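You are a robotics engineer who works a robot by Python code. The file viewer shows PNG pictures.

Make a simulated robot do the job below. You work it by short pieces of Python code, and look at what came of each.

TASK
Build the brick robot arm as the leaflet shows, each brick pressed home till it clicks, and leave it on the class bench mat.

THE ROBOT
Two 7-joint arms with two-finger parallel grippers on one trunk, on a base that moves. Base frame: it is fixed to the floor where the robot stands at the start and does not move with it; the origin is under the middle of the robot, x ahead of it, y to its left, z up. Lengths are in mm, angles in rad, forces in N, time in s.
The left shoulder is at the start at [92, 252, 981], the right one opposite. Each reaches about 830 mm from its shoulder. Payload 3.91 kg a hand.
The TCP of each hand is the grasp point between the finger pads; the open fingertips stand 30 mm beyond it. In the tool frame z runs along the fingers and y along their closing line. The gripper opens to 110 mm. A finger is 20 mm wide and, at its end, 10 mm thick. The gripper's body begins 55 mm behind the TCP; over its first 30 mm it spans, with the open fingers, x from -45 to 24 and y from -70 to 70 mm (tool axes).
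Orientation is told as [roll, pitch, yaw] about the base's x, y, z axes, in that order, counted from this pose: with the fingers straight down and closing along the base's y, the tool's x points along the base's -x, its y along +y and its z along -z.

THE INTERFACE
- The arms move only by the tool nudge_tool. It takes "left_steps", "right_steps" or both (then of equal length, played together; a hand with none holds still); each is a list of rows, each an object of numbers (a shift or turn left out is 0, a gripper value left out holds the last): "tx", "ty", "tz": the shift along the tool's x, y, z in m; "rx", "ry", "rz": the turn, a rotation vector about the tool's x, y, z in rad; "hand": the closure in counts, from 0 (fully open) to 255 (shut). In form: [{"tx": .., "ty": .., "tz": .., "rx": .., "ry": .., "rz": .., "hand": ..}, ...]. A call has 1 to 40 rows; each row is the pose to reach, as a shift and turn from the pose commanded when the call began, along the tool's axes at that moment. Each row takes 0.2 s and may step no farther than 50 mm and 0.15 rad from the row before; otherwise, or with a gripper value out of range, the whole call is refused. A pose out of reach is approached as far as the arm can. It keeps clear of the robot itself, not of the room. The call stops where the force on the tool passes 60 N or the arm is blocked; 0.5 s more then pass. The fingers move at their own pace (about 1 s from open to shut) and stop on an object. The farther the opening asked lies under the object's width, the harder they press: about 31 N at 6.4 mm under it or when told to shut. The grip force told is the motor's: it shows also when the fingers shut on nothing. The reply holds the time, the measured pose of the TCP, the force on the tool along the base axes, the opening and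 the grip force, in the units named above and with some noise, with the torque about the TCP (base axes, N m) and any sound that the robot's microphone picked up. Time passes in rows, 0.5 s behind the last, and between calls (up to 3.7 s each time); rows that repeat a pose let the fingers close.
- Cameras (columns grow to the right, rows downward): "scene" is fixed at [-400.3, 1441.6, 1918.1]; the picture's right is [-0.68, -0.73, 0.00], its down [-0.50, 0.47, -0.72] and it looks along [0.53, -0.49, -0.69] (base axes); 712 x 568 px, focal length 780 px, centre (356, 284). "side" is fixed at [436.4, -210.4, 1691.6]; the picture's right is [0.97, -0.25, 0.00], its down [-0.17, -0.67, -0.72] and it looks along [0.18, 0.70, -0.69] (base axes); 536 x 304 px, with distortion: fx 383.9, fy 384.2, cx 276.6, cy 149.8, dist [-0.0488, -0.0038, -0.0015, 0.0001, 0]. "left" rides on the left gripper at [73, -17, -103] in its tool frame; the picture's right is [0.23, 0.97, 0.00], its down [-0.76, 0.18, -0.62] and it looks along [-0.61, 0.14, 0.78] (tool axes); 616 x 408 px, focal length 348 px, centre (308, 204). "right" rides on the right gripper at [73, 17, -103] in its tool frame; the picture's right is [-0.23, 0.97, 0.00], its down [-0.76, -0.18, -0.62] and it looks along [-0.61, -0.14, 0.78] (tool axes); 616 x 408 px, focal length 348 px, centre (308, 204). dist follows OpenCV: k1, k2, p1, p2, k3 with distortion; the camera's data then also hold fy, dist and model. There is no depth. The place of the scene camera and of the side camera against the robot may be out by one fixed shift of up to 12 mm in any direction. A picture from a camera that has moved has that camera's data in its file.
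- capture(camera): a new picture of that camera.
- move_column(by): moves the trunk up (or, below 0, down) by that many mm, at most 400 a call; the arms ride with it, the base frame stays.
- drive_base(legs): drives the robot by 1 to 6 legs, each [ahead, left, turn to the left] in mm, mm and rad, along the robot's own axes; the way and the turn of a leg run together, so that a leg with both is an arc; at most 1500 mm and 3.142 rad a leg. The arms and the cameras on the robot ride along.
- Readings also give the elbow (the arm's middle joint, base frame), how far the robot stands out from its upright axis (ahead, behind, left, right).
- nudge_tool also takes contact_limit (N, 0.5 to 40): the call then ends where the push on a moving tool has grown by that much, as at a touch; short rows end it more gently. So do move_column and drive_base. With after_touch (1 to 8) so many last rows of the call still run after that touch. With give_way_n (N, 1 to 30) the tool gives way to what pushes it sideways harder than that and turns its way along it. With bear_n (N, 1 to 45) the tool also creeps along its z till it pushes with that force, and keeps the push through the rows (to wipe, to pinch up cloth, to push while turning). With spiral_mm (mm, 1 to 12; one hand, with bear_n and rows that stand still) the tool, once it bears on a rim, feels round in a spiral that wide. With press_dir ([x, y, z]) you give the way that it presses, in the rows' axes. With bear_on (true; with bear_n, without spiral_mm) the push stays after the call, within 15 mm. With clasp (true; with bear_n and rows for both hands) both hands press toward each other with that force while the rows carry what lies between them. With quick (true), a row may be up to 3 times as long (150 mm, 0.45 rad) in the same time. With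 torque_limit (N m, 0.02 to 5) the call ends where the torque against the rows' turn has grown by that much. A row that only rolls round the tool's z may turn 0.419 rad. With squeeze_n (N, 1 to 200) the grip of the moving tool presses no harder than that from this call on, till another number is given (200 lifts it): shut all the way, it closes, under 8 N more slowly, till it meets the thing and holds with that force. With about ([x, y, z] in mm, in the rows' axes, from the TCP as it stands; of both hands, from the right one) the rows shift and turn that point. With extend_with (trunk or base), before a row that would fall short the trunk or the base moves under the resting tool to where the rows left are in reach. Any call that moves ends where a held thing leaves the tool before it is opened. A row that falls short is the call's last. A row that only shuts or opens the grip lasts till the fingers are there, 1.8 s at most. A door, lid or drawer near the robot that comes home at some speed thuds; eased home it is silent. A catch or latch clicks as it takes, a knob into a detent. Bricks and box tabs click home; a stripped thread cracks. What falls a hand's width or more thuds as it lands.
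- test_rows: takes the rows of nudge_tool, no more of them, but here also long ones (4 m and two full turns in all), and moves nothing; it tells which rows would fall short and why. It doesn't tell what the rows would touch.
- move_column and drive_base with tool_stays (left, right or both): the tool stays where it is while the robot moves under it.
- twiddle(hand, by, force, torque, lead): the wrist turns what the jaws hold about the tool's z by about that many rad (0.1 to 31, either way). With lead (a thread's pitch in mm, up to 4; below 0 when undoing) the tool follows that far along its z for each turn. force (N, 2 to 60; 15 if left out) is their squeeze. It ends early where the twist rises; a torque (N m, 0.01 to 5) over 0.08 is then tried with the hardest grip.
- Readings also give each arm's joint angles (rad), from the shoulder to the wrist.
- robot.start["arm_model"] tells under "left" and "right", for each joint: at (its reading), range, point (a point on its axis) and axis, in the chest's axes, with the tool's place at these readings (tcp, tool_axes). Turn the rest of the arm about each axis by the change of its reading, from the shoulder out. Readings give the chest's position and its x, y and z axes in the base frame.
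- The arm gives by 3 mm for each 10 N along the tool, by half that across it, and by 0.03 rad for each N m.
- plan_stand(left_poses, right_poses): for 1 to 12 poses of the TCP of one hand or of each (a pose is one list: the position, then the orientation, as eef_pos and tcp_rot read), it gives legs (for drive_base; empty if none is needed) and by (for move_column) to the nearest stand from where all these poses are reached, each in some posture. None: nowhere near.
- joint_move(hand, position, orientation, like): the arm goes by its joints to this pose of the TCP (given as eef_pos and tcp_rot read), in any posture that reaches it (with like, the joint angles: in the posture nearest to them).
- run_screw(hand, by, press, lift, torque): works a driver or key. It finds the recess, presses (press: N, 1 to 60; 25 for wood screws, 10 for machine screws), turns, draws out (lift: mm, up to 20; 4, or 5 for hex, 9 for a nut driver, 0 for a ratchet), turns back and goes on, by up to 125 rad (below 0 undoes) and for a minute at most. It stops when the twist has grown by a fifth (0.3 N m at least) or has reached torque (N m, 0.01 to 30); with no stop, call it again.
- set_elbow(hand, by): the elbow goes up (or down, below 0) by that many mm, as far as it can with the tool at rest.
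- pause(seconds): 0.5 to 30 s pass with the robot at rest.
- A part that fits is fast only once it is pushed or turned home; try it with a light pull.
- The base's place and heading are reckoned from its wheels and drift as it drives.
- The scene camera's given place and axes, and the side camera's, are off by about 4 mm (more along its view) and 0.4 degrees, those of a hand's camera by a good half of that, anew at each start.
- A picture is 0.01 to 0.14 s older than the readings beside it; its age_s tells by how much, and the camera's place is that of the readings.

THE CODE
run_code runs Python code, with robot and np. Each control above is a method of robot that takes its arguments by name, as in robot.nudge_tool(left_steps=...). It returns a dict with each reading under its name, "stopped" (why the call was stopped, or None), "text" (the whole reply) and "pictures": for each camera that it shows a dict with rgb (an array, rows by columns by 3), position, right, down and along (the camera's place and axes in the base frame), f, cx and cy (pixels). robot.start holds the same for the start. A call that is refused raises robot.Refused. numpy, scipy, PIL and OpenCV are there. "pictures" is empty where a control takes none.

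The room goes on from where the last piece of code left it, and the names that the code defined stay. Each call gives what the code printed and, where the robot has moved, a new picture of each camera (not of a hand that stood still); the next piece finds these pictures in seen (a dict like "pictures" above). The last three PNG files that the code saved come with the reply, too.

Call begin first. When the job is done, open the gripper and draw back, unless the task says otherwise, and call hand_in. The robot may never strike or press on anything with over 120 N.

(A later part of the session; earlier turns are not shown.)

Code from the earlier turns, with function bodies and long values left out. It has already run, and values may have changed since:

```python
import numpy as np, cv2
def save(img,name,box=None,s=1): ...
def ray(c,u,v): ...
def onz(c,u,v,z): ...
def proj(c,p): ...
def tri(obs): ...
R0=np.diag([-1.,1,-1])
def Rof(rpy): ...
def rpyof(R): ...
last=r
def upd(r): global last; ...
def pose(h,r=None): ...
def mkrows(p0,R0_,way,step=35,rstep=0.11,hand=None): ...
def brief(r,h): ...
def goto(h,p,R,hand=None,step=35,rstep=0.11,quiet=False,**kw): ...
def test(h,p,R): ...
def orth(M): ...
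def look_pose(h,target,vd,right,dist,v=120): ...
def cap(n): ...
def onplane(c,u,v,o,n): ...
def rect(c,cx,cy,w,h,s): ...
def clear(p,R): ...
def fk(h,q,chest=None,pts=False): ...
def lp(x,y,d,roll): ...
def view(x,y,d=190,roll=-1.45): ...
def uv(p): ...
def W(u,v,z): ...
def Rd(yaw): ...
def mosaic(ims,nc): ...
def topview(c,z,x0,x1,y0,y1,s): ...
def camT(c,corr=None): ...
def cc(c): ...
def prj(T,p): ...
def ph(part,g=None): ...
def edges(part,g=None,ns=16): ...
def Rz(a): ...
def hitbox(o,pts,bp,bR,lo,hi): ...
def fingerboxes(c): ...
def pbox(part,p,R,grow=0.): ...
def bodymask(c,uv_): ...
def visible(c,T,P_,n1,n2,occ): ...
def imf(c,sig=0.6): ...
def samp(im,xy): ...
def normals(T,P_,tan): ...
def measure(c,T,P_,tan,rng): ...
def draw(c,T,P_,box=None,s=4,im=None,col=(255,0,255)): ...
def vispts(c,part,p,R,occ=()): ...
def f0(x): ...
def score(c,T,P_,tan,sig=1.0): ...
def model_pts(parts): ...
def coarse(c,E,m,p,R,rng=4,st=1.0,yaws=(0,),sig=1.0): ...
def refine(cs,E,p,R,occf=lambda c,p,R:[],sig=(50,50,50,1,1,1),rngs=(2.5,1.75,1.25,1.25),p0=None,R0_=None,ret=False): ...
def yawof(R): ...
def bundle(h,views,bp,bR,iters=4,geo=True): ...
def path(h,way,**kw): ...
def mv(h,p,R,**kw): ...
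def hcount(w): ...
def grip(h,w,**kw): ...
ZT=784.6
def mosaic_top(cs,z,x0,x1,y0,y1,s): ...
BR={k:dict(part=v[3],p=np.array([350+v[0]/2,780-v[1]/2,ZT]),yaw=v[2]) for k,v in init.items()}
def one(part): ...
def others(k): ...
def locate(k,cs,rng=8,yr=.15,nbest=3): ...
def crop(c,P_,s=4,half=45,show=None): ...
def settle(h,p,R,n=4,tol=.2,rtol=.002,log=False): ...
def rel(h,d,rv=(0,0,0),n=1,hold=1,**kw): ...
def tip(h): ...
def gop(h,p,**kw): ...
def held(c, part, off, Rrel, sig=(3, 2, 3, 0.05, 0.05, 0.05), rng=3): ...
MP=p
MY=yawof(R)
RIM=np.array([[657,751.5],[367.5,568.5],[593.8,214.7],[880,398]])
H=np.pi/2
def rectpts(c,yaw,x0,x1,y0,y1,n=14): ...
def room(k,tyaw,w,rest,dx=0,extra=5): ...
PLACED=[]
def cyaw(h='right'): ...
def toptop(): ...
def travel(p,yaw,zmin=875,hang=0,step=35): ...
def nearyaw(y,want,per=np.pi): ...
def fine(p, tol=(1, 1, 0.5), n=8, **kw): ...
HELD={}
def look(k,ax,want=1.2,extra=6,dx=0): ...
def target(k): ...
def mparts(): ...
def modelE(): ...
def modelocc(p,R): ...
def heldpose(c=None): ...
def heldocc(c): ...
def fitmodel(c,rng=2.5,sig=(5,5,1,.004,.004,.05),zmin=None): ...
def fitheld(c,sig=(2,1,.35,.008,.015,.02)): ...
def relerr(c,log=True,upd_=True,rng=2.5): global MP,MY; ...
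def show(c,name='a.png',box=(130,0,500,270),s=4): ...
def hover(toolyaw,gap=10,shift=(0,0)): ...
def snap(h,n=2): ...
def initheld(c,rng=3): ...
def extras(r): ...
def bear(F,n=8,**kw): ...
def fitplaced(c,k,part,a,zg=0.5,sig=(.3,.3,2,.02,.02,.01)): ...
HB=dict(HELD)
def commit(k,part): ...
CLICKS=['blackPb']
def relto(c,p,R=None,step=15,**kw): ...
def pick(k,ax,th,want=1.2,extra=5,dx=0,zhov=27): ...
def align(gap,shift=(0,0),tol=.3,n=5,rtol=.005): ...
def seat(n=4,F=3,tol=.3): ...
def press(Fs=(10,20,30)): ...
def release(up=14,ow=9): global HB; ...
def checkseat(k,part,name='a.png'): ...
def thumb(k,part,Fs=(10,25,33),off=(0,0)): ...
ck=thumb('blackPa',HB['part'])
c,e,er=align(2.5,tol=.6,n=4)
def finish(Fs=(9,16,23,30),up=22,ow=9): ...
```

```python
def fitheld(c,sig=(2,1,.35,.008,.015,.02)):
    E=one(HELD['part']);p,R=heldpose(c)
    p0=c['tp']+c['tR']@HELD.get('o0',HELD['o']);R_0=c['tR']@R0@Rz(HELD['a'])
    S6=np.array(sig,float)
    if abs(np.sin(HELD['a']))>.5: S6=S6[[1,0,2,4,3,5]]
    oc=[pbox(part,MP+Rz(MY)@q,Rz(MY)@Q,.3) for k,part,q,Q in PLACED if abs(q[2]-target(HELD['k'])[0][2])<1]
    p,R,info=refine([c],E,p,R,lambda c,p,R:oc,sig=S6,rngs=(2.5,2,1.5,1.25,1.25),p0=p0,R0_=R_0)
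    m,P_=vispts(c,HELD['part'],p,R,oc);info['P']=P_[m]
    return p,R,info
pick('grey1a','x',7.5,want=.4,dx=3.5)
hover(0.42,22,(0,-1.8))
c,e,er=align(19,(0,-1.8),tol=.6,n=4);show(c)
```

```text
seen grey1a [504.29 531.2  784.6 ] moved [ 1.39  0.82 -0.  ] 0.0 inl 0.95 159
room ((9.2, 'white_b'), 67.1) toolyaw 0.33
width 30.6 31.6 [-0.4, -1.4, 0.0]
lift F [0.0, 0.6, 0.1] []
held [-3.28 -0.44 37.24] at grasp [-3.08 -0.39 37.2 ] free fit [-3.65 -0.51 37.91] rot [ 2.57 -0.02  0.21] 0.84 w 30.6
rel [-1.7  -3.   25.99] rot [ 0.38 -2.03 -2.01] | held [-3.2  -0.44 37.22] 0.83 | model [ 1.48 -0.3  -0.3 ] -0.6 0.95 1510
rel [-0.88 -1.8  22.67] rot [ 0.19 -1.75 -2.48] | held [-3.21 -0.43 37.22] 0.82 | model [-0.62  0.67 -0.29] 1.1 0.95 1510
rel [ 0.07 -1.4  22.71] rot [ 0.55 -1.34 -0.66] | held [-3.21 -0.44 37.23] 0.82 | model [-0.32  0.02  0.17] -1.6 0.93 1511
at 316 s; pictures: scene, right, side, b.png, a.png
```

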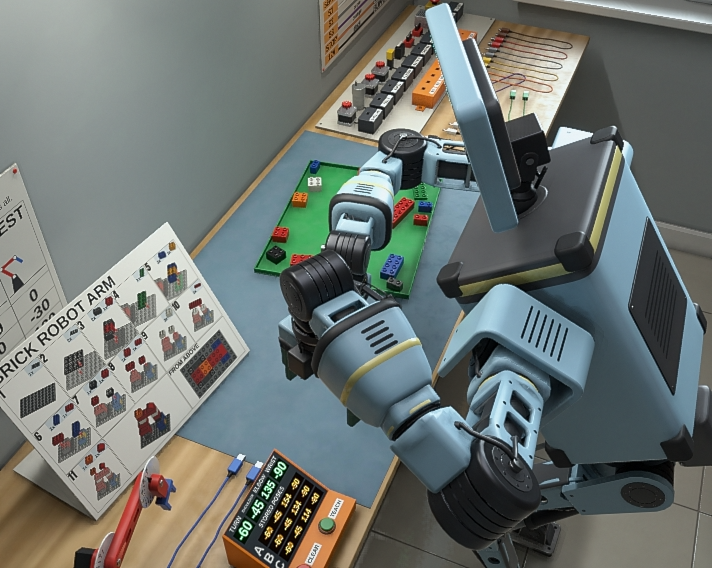

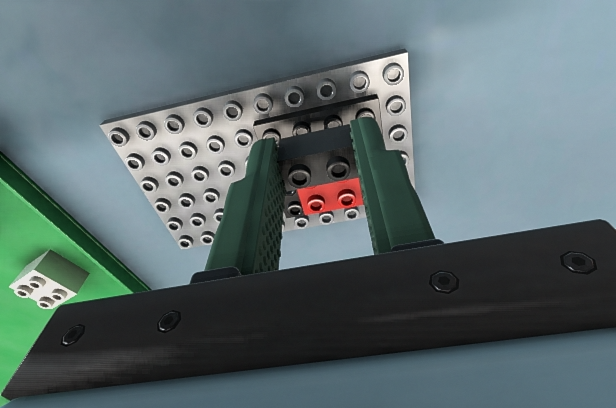

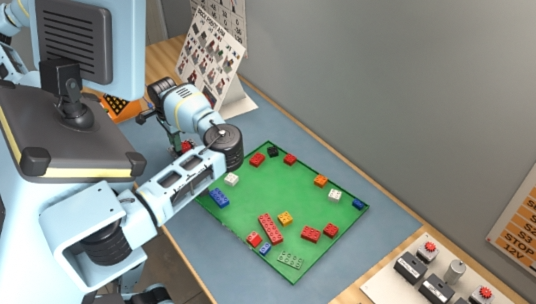

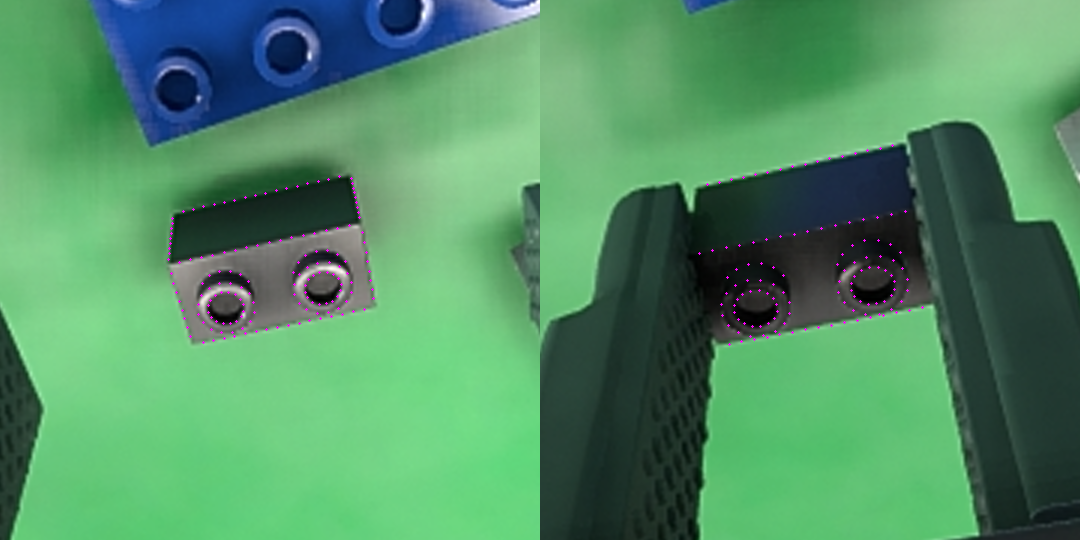

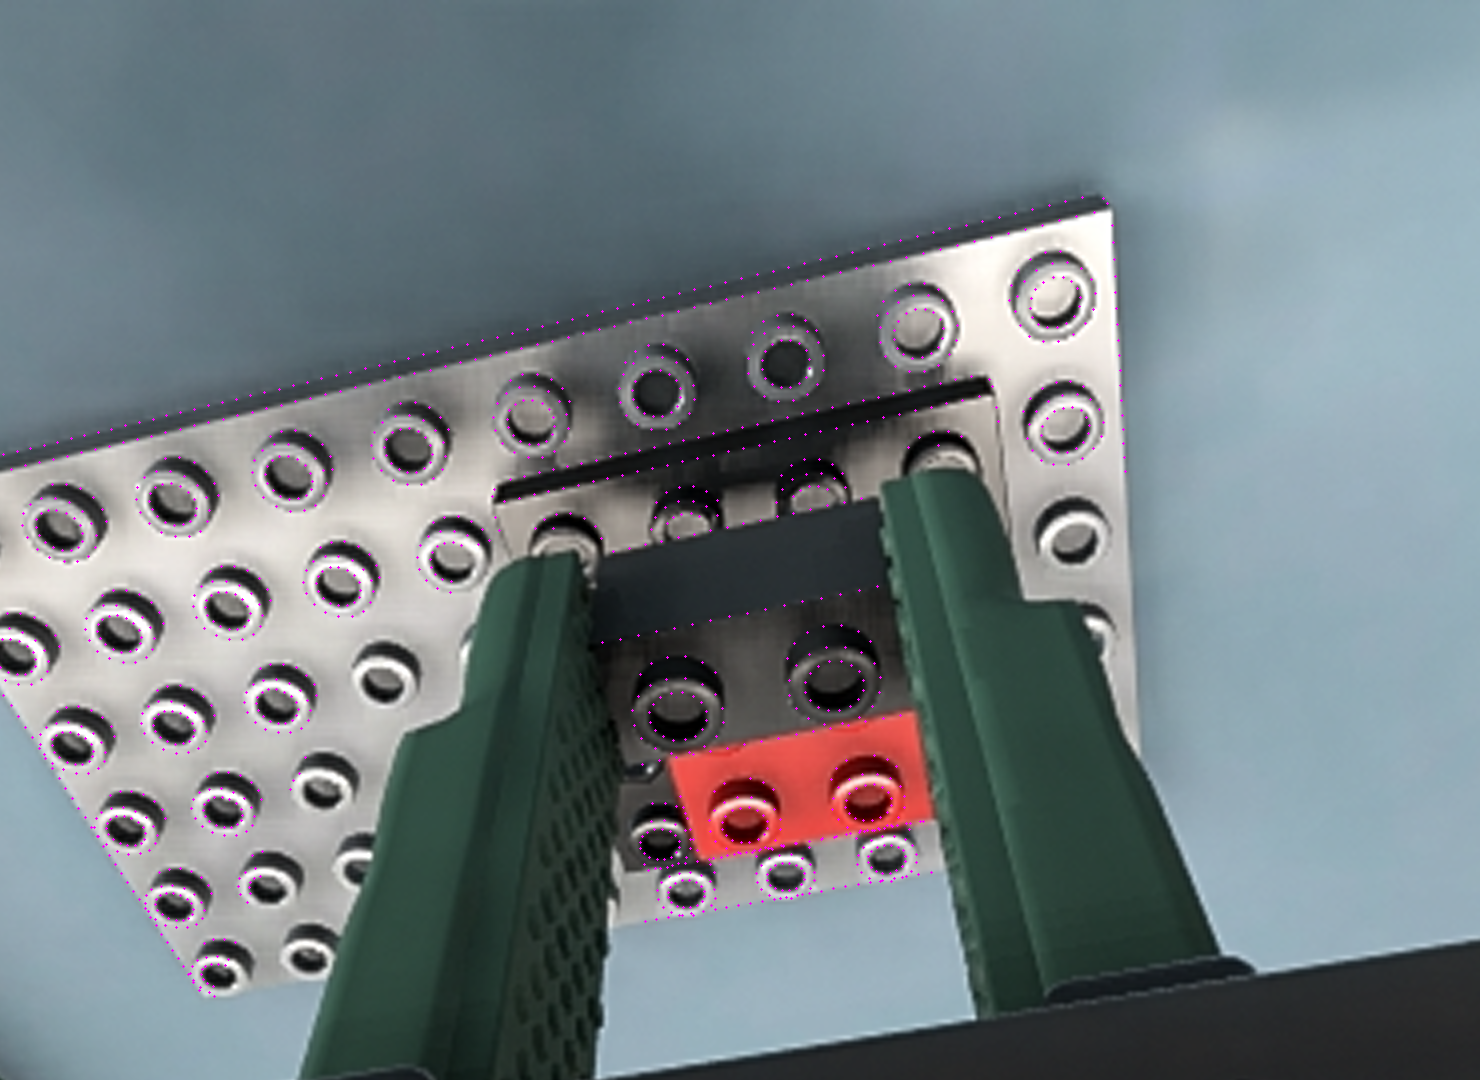

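```python
r=rel('right',(0,0,-9),n=4,contact_limit=3);print(extras(r))
c,e,er=align(2.0,(0,-.7),tol=.6,n=3)
assert e[2]<9
finish((7,12,18,25),up=24)
```

```text
[]
rel [ 0.62 -0.2  13.65] rot [-3.   -1.64 -0.54] | held [-3.11 -0.44 37.2 ] 0.83 | model [ 1.54  0.19 -0.49] 1.1 0.94 1469
rel [ 0.14 -1.58  6.1 ] rot [-2.6  -2.02 -1.29] | held [-3.14 -0.44 37.2 ] 0.88 | model [-0.8   0.12 -0.74] 1.3 0.94 1437
rel [-0.24 -0.53  6.15] rot [-3.05 -2.26 -2.09] | held [-3.16 -0.44 37.2 ] 0.88 | model [ 0.75  0.45 -1.1 ] -0.1 0.94 1463
bear 3 F [1.0, -0.1, 2.6] z 835.0 w 30.6 []
rel [-0.28 -0.62  4.2 ] rot [ 1.6  -0.78  3.26] | held [-3.14 -0.44 37.2 ] 0.87 | model [-0.33 -1.43 -0.37] -1.5 0.95 1468
slide [-0.9, 0.2, 2.5] []
rel [0.01 0.02 3.28] rot [ 1.   -0.18  2.79] | held [-3.13 -0.44 37.2 ] 0.89 | model [-0.23  0.32 -0.4 ] -0.8 0.95 1471
bear 7 F [-1.2, -0.6, 6.2] z 831.5 w 30.6 ['heard: click']
rel [-0.03  0.08  0.01] rot [ 1.79 -1.22  3.7 ] | held [-3.15 -0.44 37.21] 0.79 | model [ 0.39 -0.16 -0.88] 1.1 0.95 1435
CLICK
bear 1.5 F [-0.4, -0.7, 3.2] z 831.5 w 30.6 []
open 39.2 [-0.1, 0.7, -0.5] []
seat grey1a [-0.    0.    0.18] [ 2.48 -1.98  0.99] 0.81
at 330 s; pictures: scene, right, side, a.png
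```

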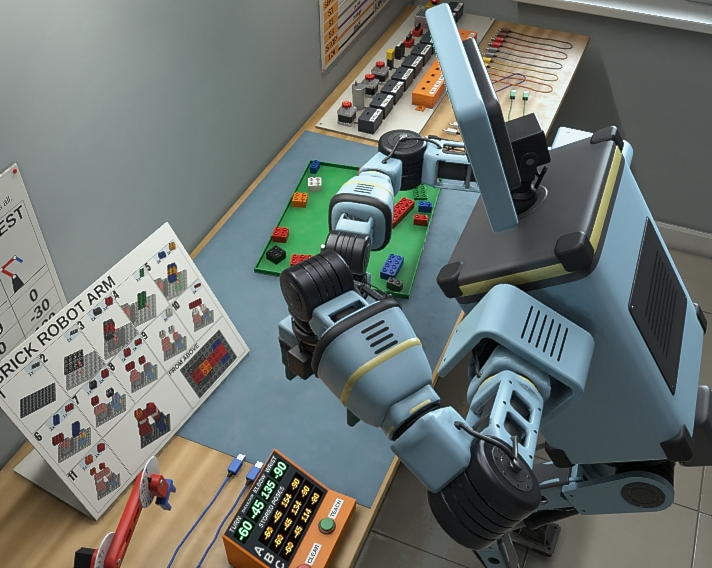

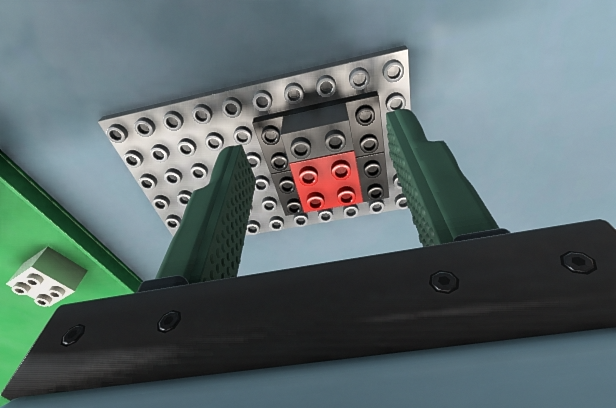

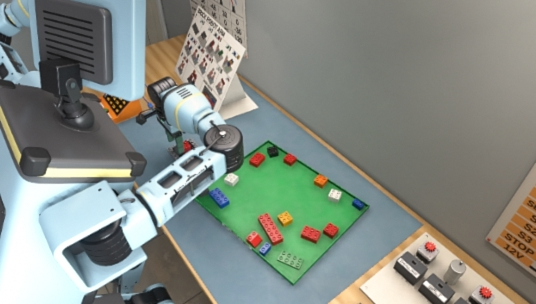

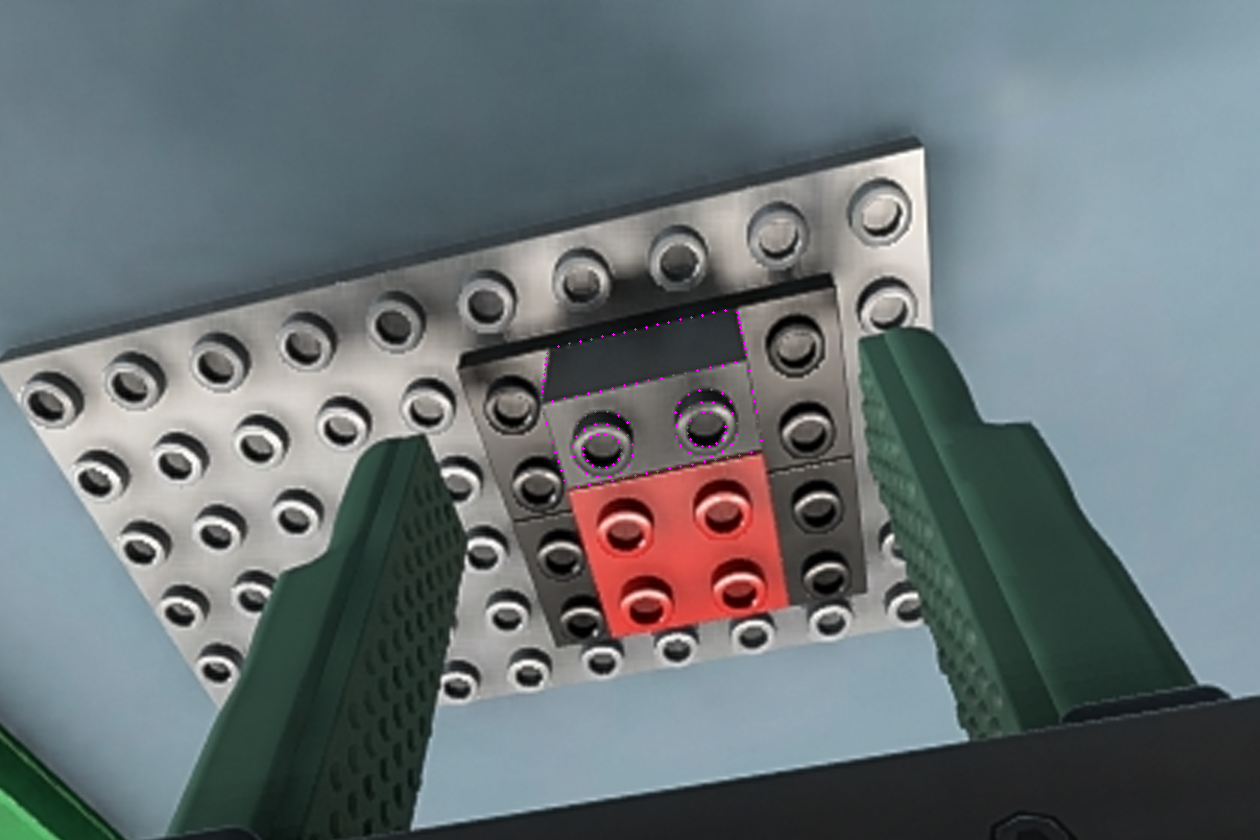

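```python
b=BR['grey1b']
for dx in(3.5,-3.5): print(dx,room('grey1b',b['yaw']+H,32,list(BR),-dx,4))
ty,w=look('grey1b','x',1.87)
c=snap('right');save(c['rgb'],'a.png',(100,0,560,300),3)
Pp=np.vstack([np.c_[np.linspace(RIM[i],RIM[(i+1)%4],200),np.full(200,792)] for i in range(2)]);T=camT(c);Pp=Pp[(Pp-T[0])@T[1][:,2]>30];save(draw(c,T,Pp,(0,0,616,300),2),'a.png')
```

```text
3.5 ((-1.1, 'blue4'), -0.2)
-3.5 ((5.8, 'blue4'), 1.3)
seen grey1b [412.56 568.03 784.59] moved [ 0.1   2.   -0.01] -0.006 inl 0.89 159
at 337 s; pictures: scene, right, side, a.png
```

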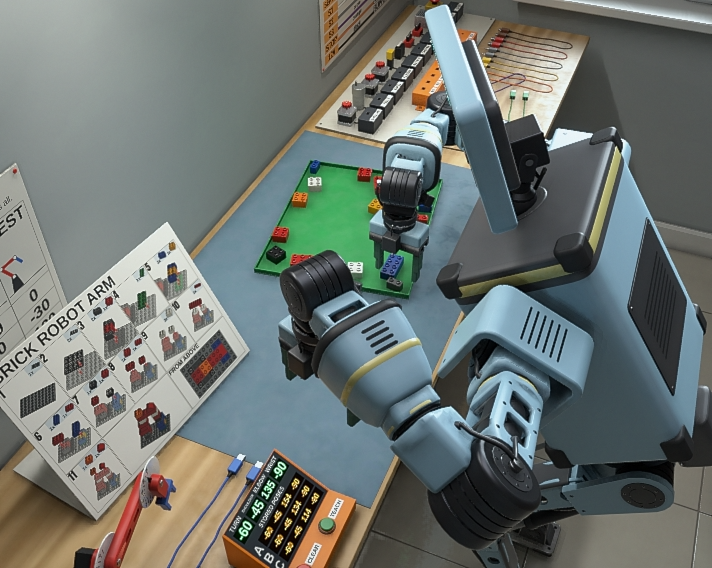

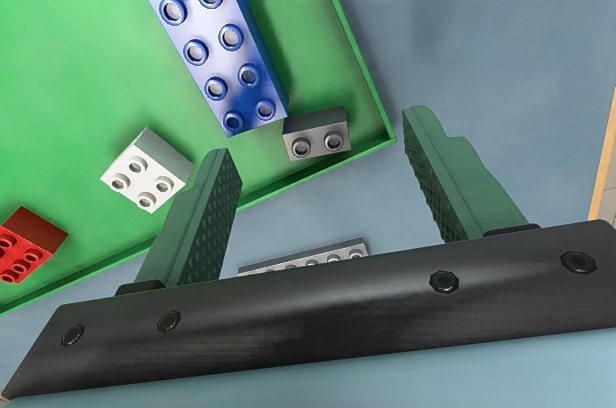

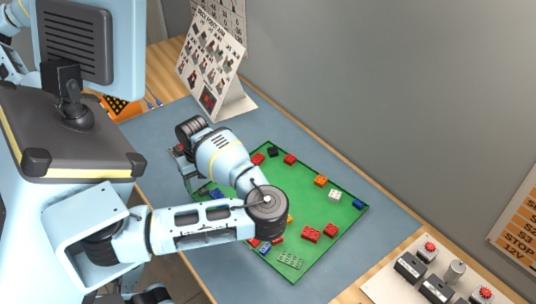

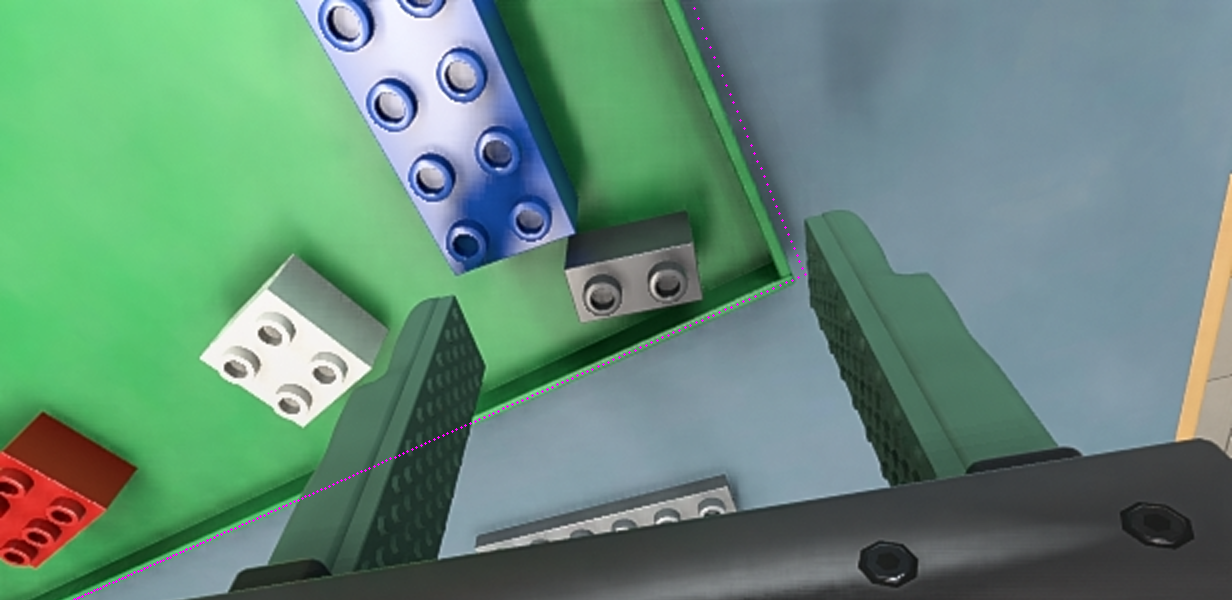

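```python
C=cc(c);pb=onz(C,772/2,263/2,ZT);o,d=ray(C,780/2,276/2);t=((pb-o)[:2]@d[:2])/(d[:2]@d[:2]);print(pb,o+d*t)
RIM[1]=onz(C,793/2,279/2,792.5)[:2];print(RIM[1])
pick('grey1b','x',10.5,want=1.87,dx=-3.5,extra=4)
hover(0.42,22,(0,1.8))
c,e,er=align(19,(0,1.8),tol=.6,n=4);show(c)
```

```text
[374.7  569.48 784.6 ] [374.11 569.13 792.48]
[370.52 569.75]
seen grey1b [412.7  567.43 784.58] moved [ 0.14 -0.6  -0.02] 0.0 inl 0.89 159
room ((6.8, 'blue4'), -0.4) toolyaw 1.86
width 30.5 31.2 [-0.1, -0.5, 0.1]
lift F [-0.7, 0.1, 0.4] []
held [ 3.1  -0.57 40.05] at grasp [ 3.18 -0.6  40.04] free fit [ 3.09 -0.55 40.06] rot [2.18 0.21 2.09] 0.87 w 30.5
rel [-0.01  1.65 26.02] rot [ 5.52 -6.18 -0.76] | held [ 3.14 -0.54 40.07] 0.94 | model [-1.16 -0.35  0.38] -0.1 0.91 1919
rel [-0.12  1.53 22.43] rot [ 3.93 -6.98 -0.45] | held [ 3.21 -0.53 40.06] 0.89 | model [ 0.75  0.04 -1.18] 0.1 0.92 1896
at 354 s; pictures: scene, right, side, b.png, a.png
```

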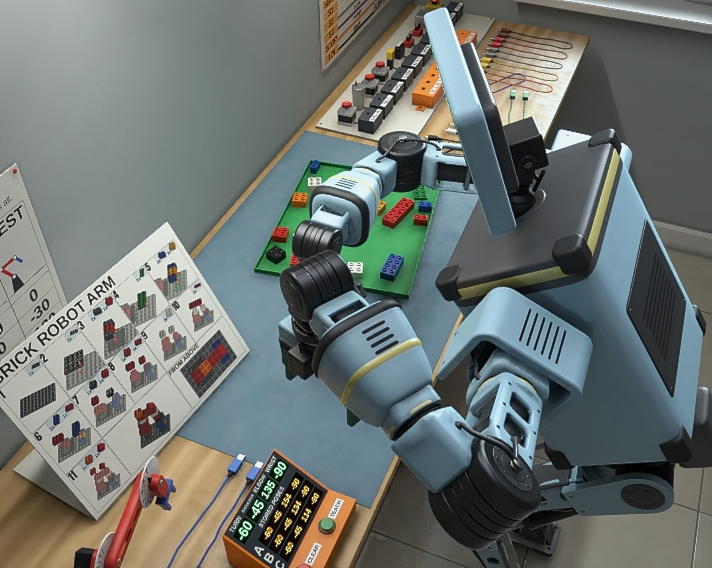

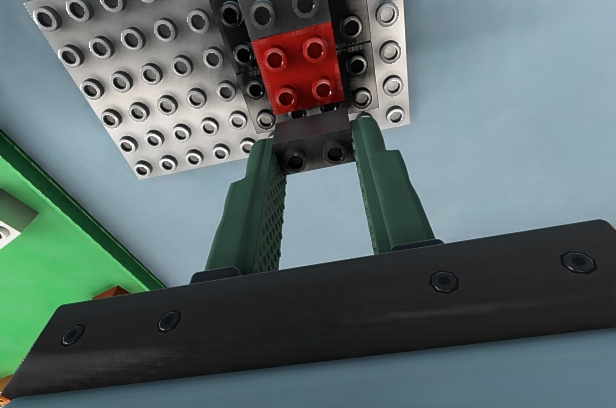

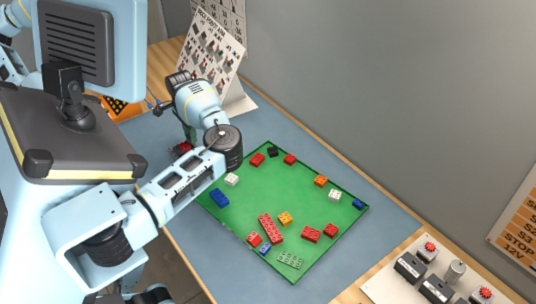

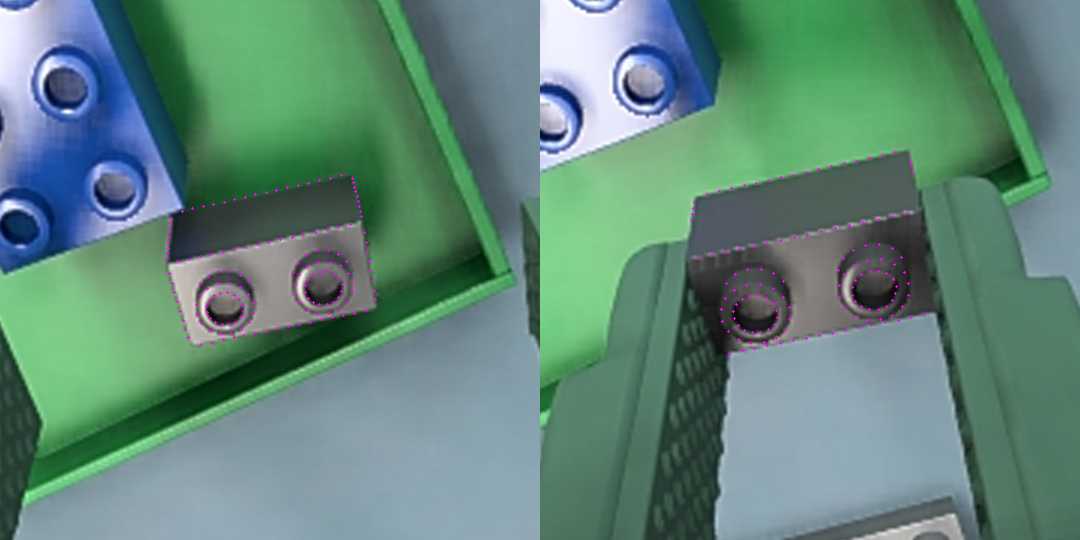

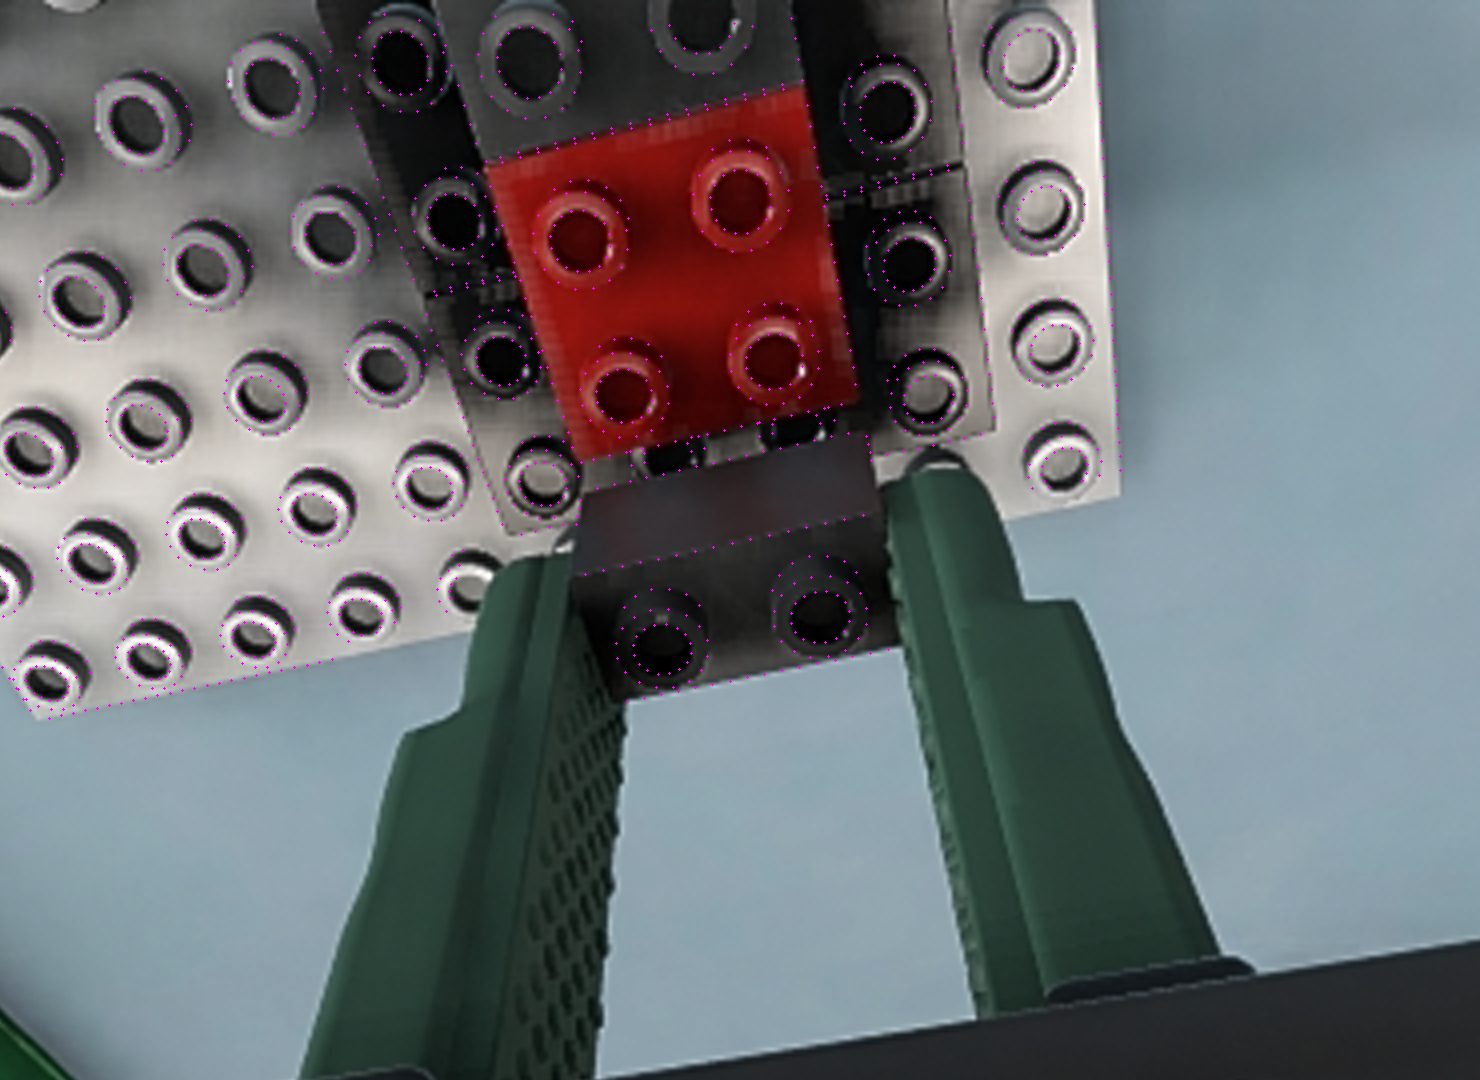

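```python
r=rel('right',(0,0,-9),n=4,contact_limit=3);print(extras(r))
c,e,er=align(2.0,(0,.7),tol=.6,n=3)
assert e[2]<9
finish((7,12,18,25),up=24)
```

```text
[]
rel [ 0.07  1.87 13.49] rot [ 6.92 -6.92 -2.16] | held [ 3.13 -0.53 40.06] 0.88 | model [1.17 1.38 0.29] 0.0 0.92 1860
rel [0.17 0.97 6.3 ] rot [ 3.79 -7.21 -1.53] | held [ 3.28 -0.57 40.04] 0.83 | model [-1.64 -0.96  0.26] 0.4 0.93 1844
bear 3 F [-0.1, -0.5, 4.0] z 837.0 w 30.5 []
rel [0.11 0.42 2.  ] rot [ 4.79 -6.95 -0.05] | held [ 3.29 -0.57 40.04] 0.87 | model [ 0.93 -0.08  0.28] -1.4 0.93 1834
bear 7 F [0.5, -1.0, 5.4] z 834.3 w 30.5 ['heard: click']
rel [ 0.07  0.43 -0.82] rot [ 4.38 -5.53 -0.06] | held [ 3.27 -0.54 40.04] 0.84 | model [-0.96  0.47  0.  ] -0.7 0.92 1827
CLICK
bear 1.5 F [0.3, -0.8, 1.9] z 834.3 w 30.5 []
open 39.5 [-0.7, 0.5, -0.1] []
seat grey1b [-0.   -0.   -0.15] [ 0.7  -5.74  0.13] 0.94
at 365 s; pictures: scene, right, side, a.png
```

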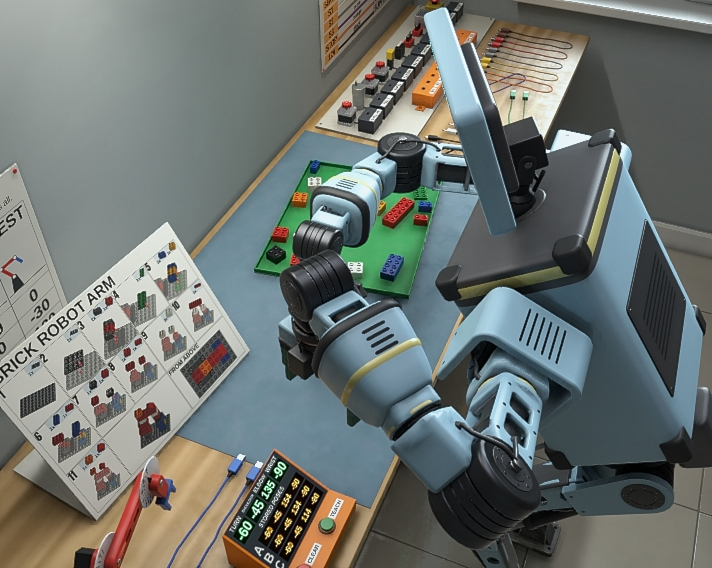

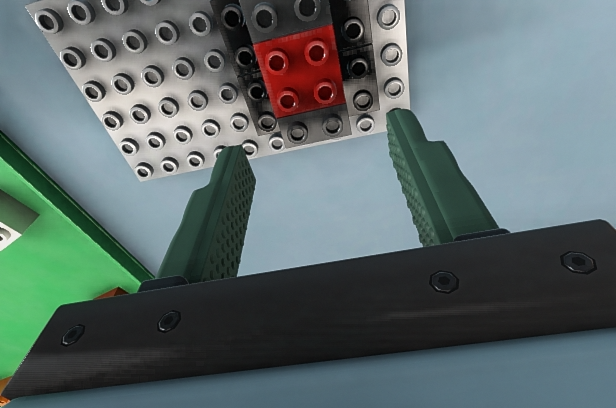

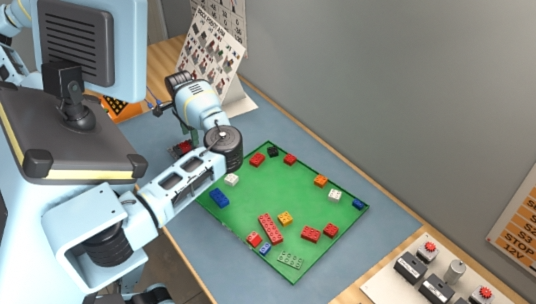

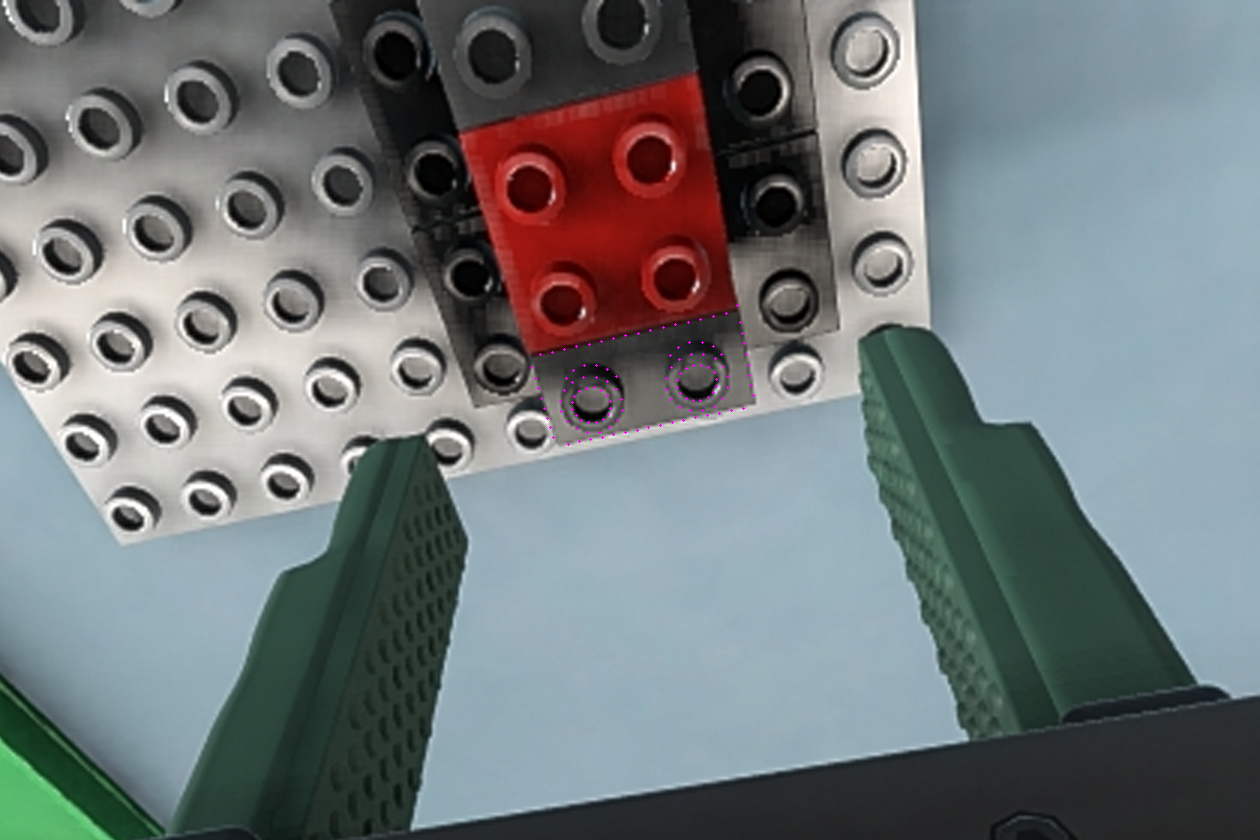

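```python
pick('green','y',3.2,want=2.4)
hover(0.42,7)
c,e,er=align(2.5,tol=.6,n=4);show(c)
```

```text
seen green [604.61 281.19 784.58] moved [-1.96 -2.39 -0.02] 0.002 inl 0.93 420
room ((34.4, 'red6'), 7.8) toolyaw 2.43
width 31.0 31.5 [0.3, 0.5, 0.3]
lift F [-0.2, -0.3, 0.7] []
held [ 0.3  -0.49 32.31] at grasp [ 0.34 -0.5  32.47] free fit [ 0.61 -0.44 31.81] rot [0.57 6.55 1.43] 0.95 w 31.0
rel [-0.3  -0.22 11.71] rot [-2.23  1.52  3.43] | held [ 0.23 -0.54 32.36] 0.89 | model [-1.44  0.2  -0.31] -0.1 0.92 1598
rel [-0.45 -0.24  6.72] rot [-0.4   1.49  4.08] | held [ 0.21 -0.53 32.36] 0.89 | model [ 1.18 -0.38 -0.28] -0.8 0.91 1594
at 389 s; pictures: scene, right, side, b.png, a.png
```

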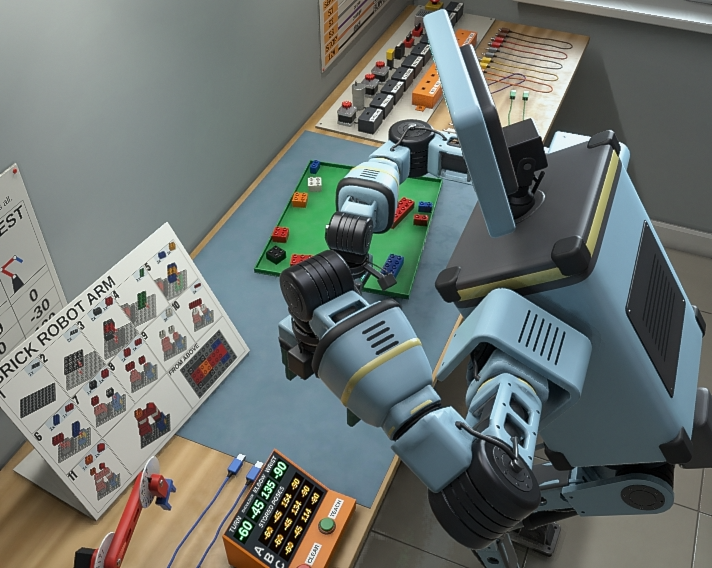

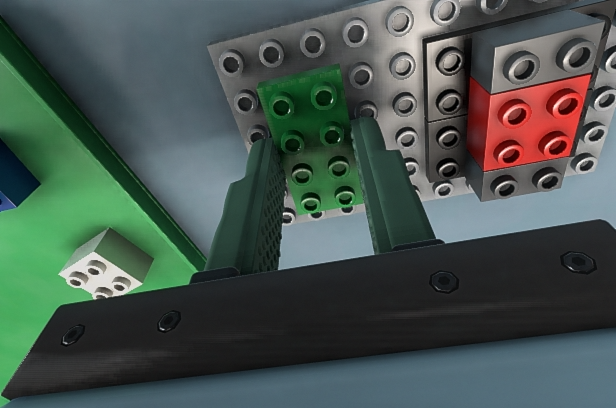

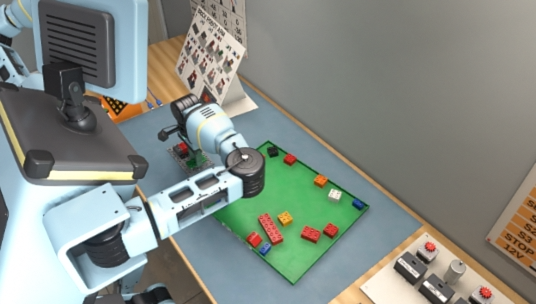

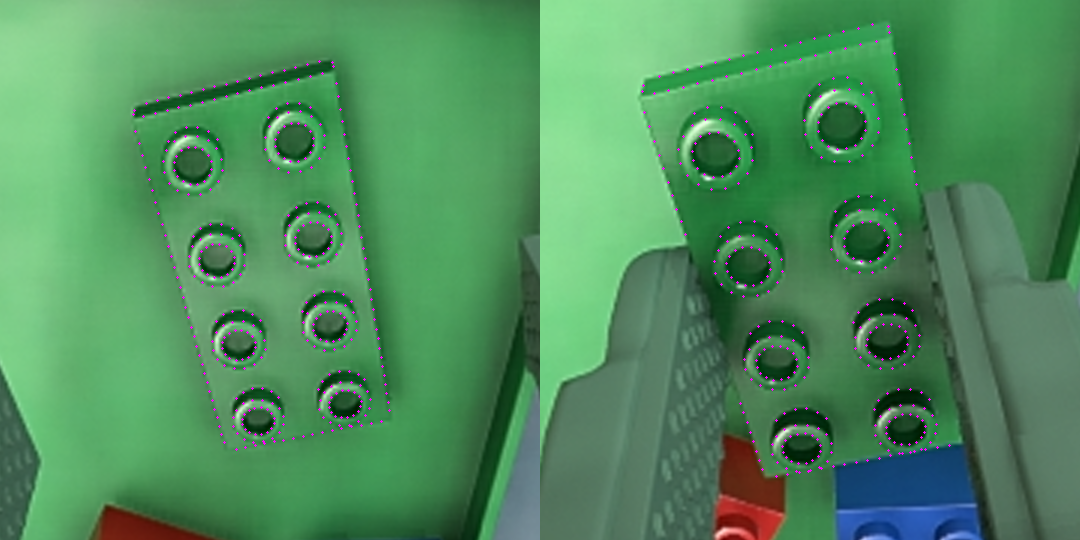

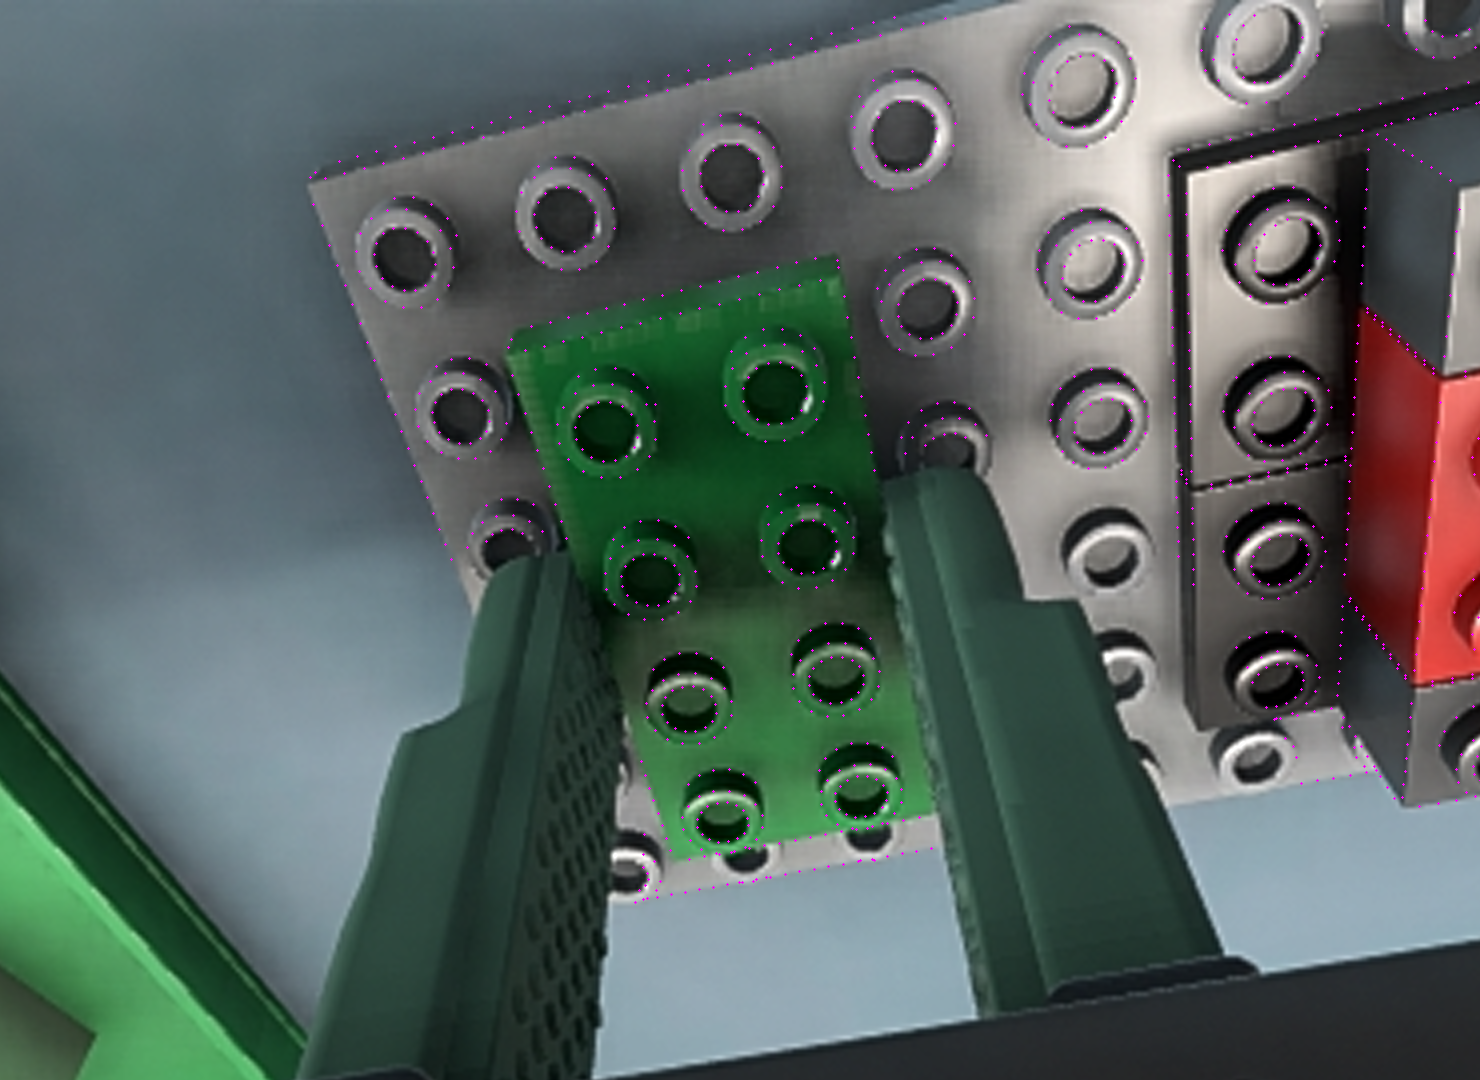

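```python
c,e,er=seat();ck,c,e=press((10,20))
assert e[2]<3.2
release()
if not ck: ck=thumb('green',HB['part'])
print(ck);c,e,p,R=checkseat('green',HB['part'])
if ck: commit('green',HB['part']);CLICKS.append('green')
```

```text
bear 3 F [2.3, 0.7, 2.4] z 823.2 w 31.0 []
rel [0.14 0.53 2.4 ] rot [1.74 1.14 2.53] | held [ 0.24 -0.54 32.36] 0.9 | model [0.03 0.05 0.45] -0.0 0.91 1550
bear 10 F [0.6, -0.4, 9.4] z 823.0 w 31.0 []
rel [0.12 0.54 2.16] rot [2.74 1.93 2.27] | held [ 0.23 -0.54 32.36] 0.9 | model [-0.04  0.03  0.48] 0.2 0.91 1552
bear 20 F [1.4, -1.8, 20.6] z 822.8 w 31.0 []
rel [0.13 0.54 2.06] rot [ 3.75 -0.79  2.45] | held [ 0.23 -0.54 32.35] 0.9 | model [-1.25  0.33  1.82] 1.4 0.9 1548
bear 1.5 F [0.2, 0.2, 3.0] z 822.8 w 31.0 []
open 39.7 [-0.3, -0.3, 3.1] []
seat green [-0.   -0.   -0.42] [12.39 -2.32  1.57] 0.71
bear 10 F [0.9, 0.3, 8.9] z 831.9 w 0.1 []
bear 25 F [0.3, -3.1, 24.2] z 829.3 w 0.1 ['heard: click']
bear 1.5 F [-0.1, -0.1, 3.4] z 829.4 w 0.1 []
True
seat green [-0.    0.    0.01] [-0.12  0.54  1.02] 0.94
at 407 s; pictures: scene, right, side, a.png
```

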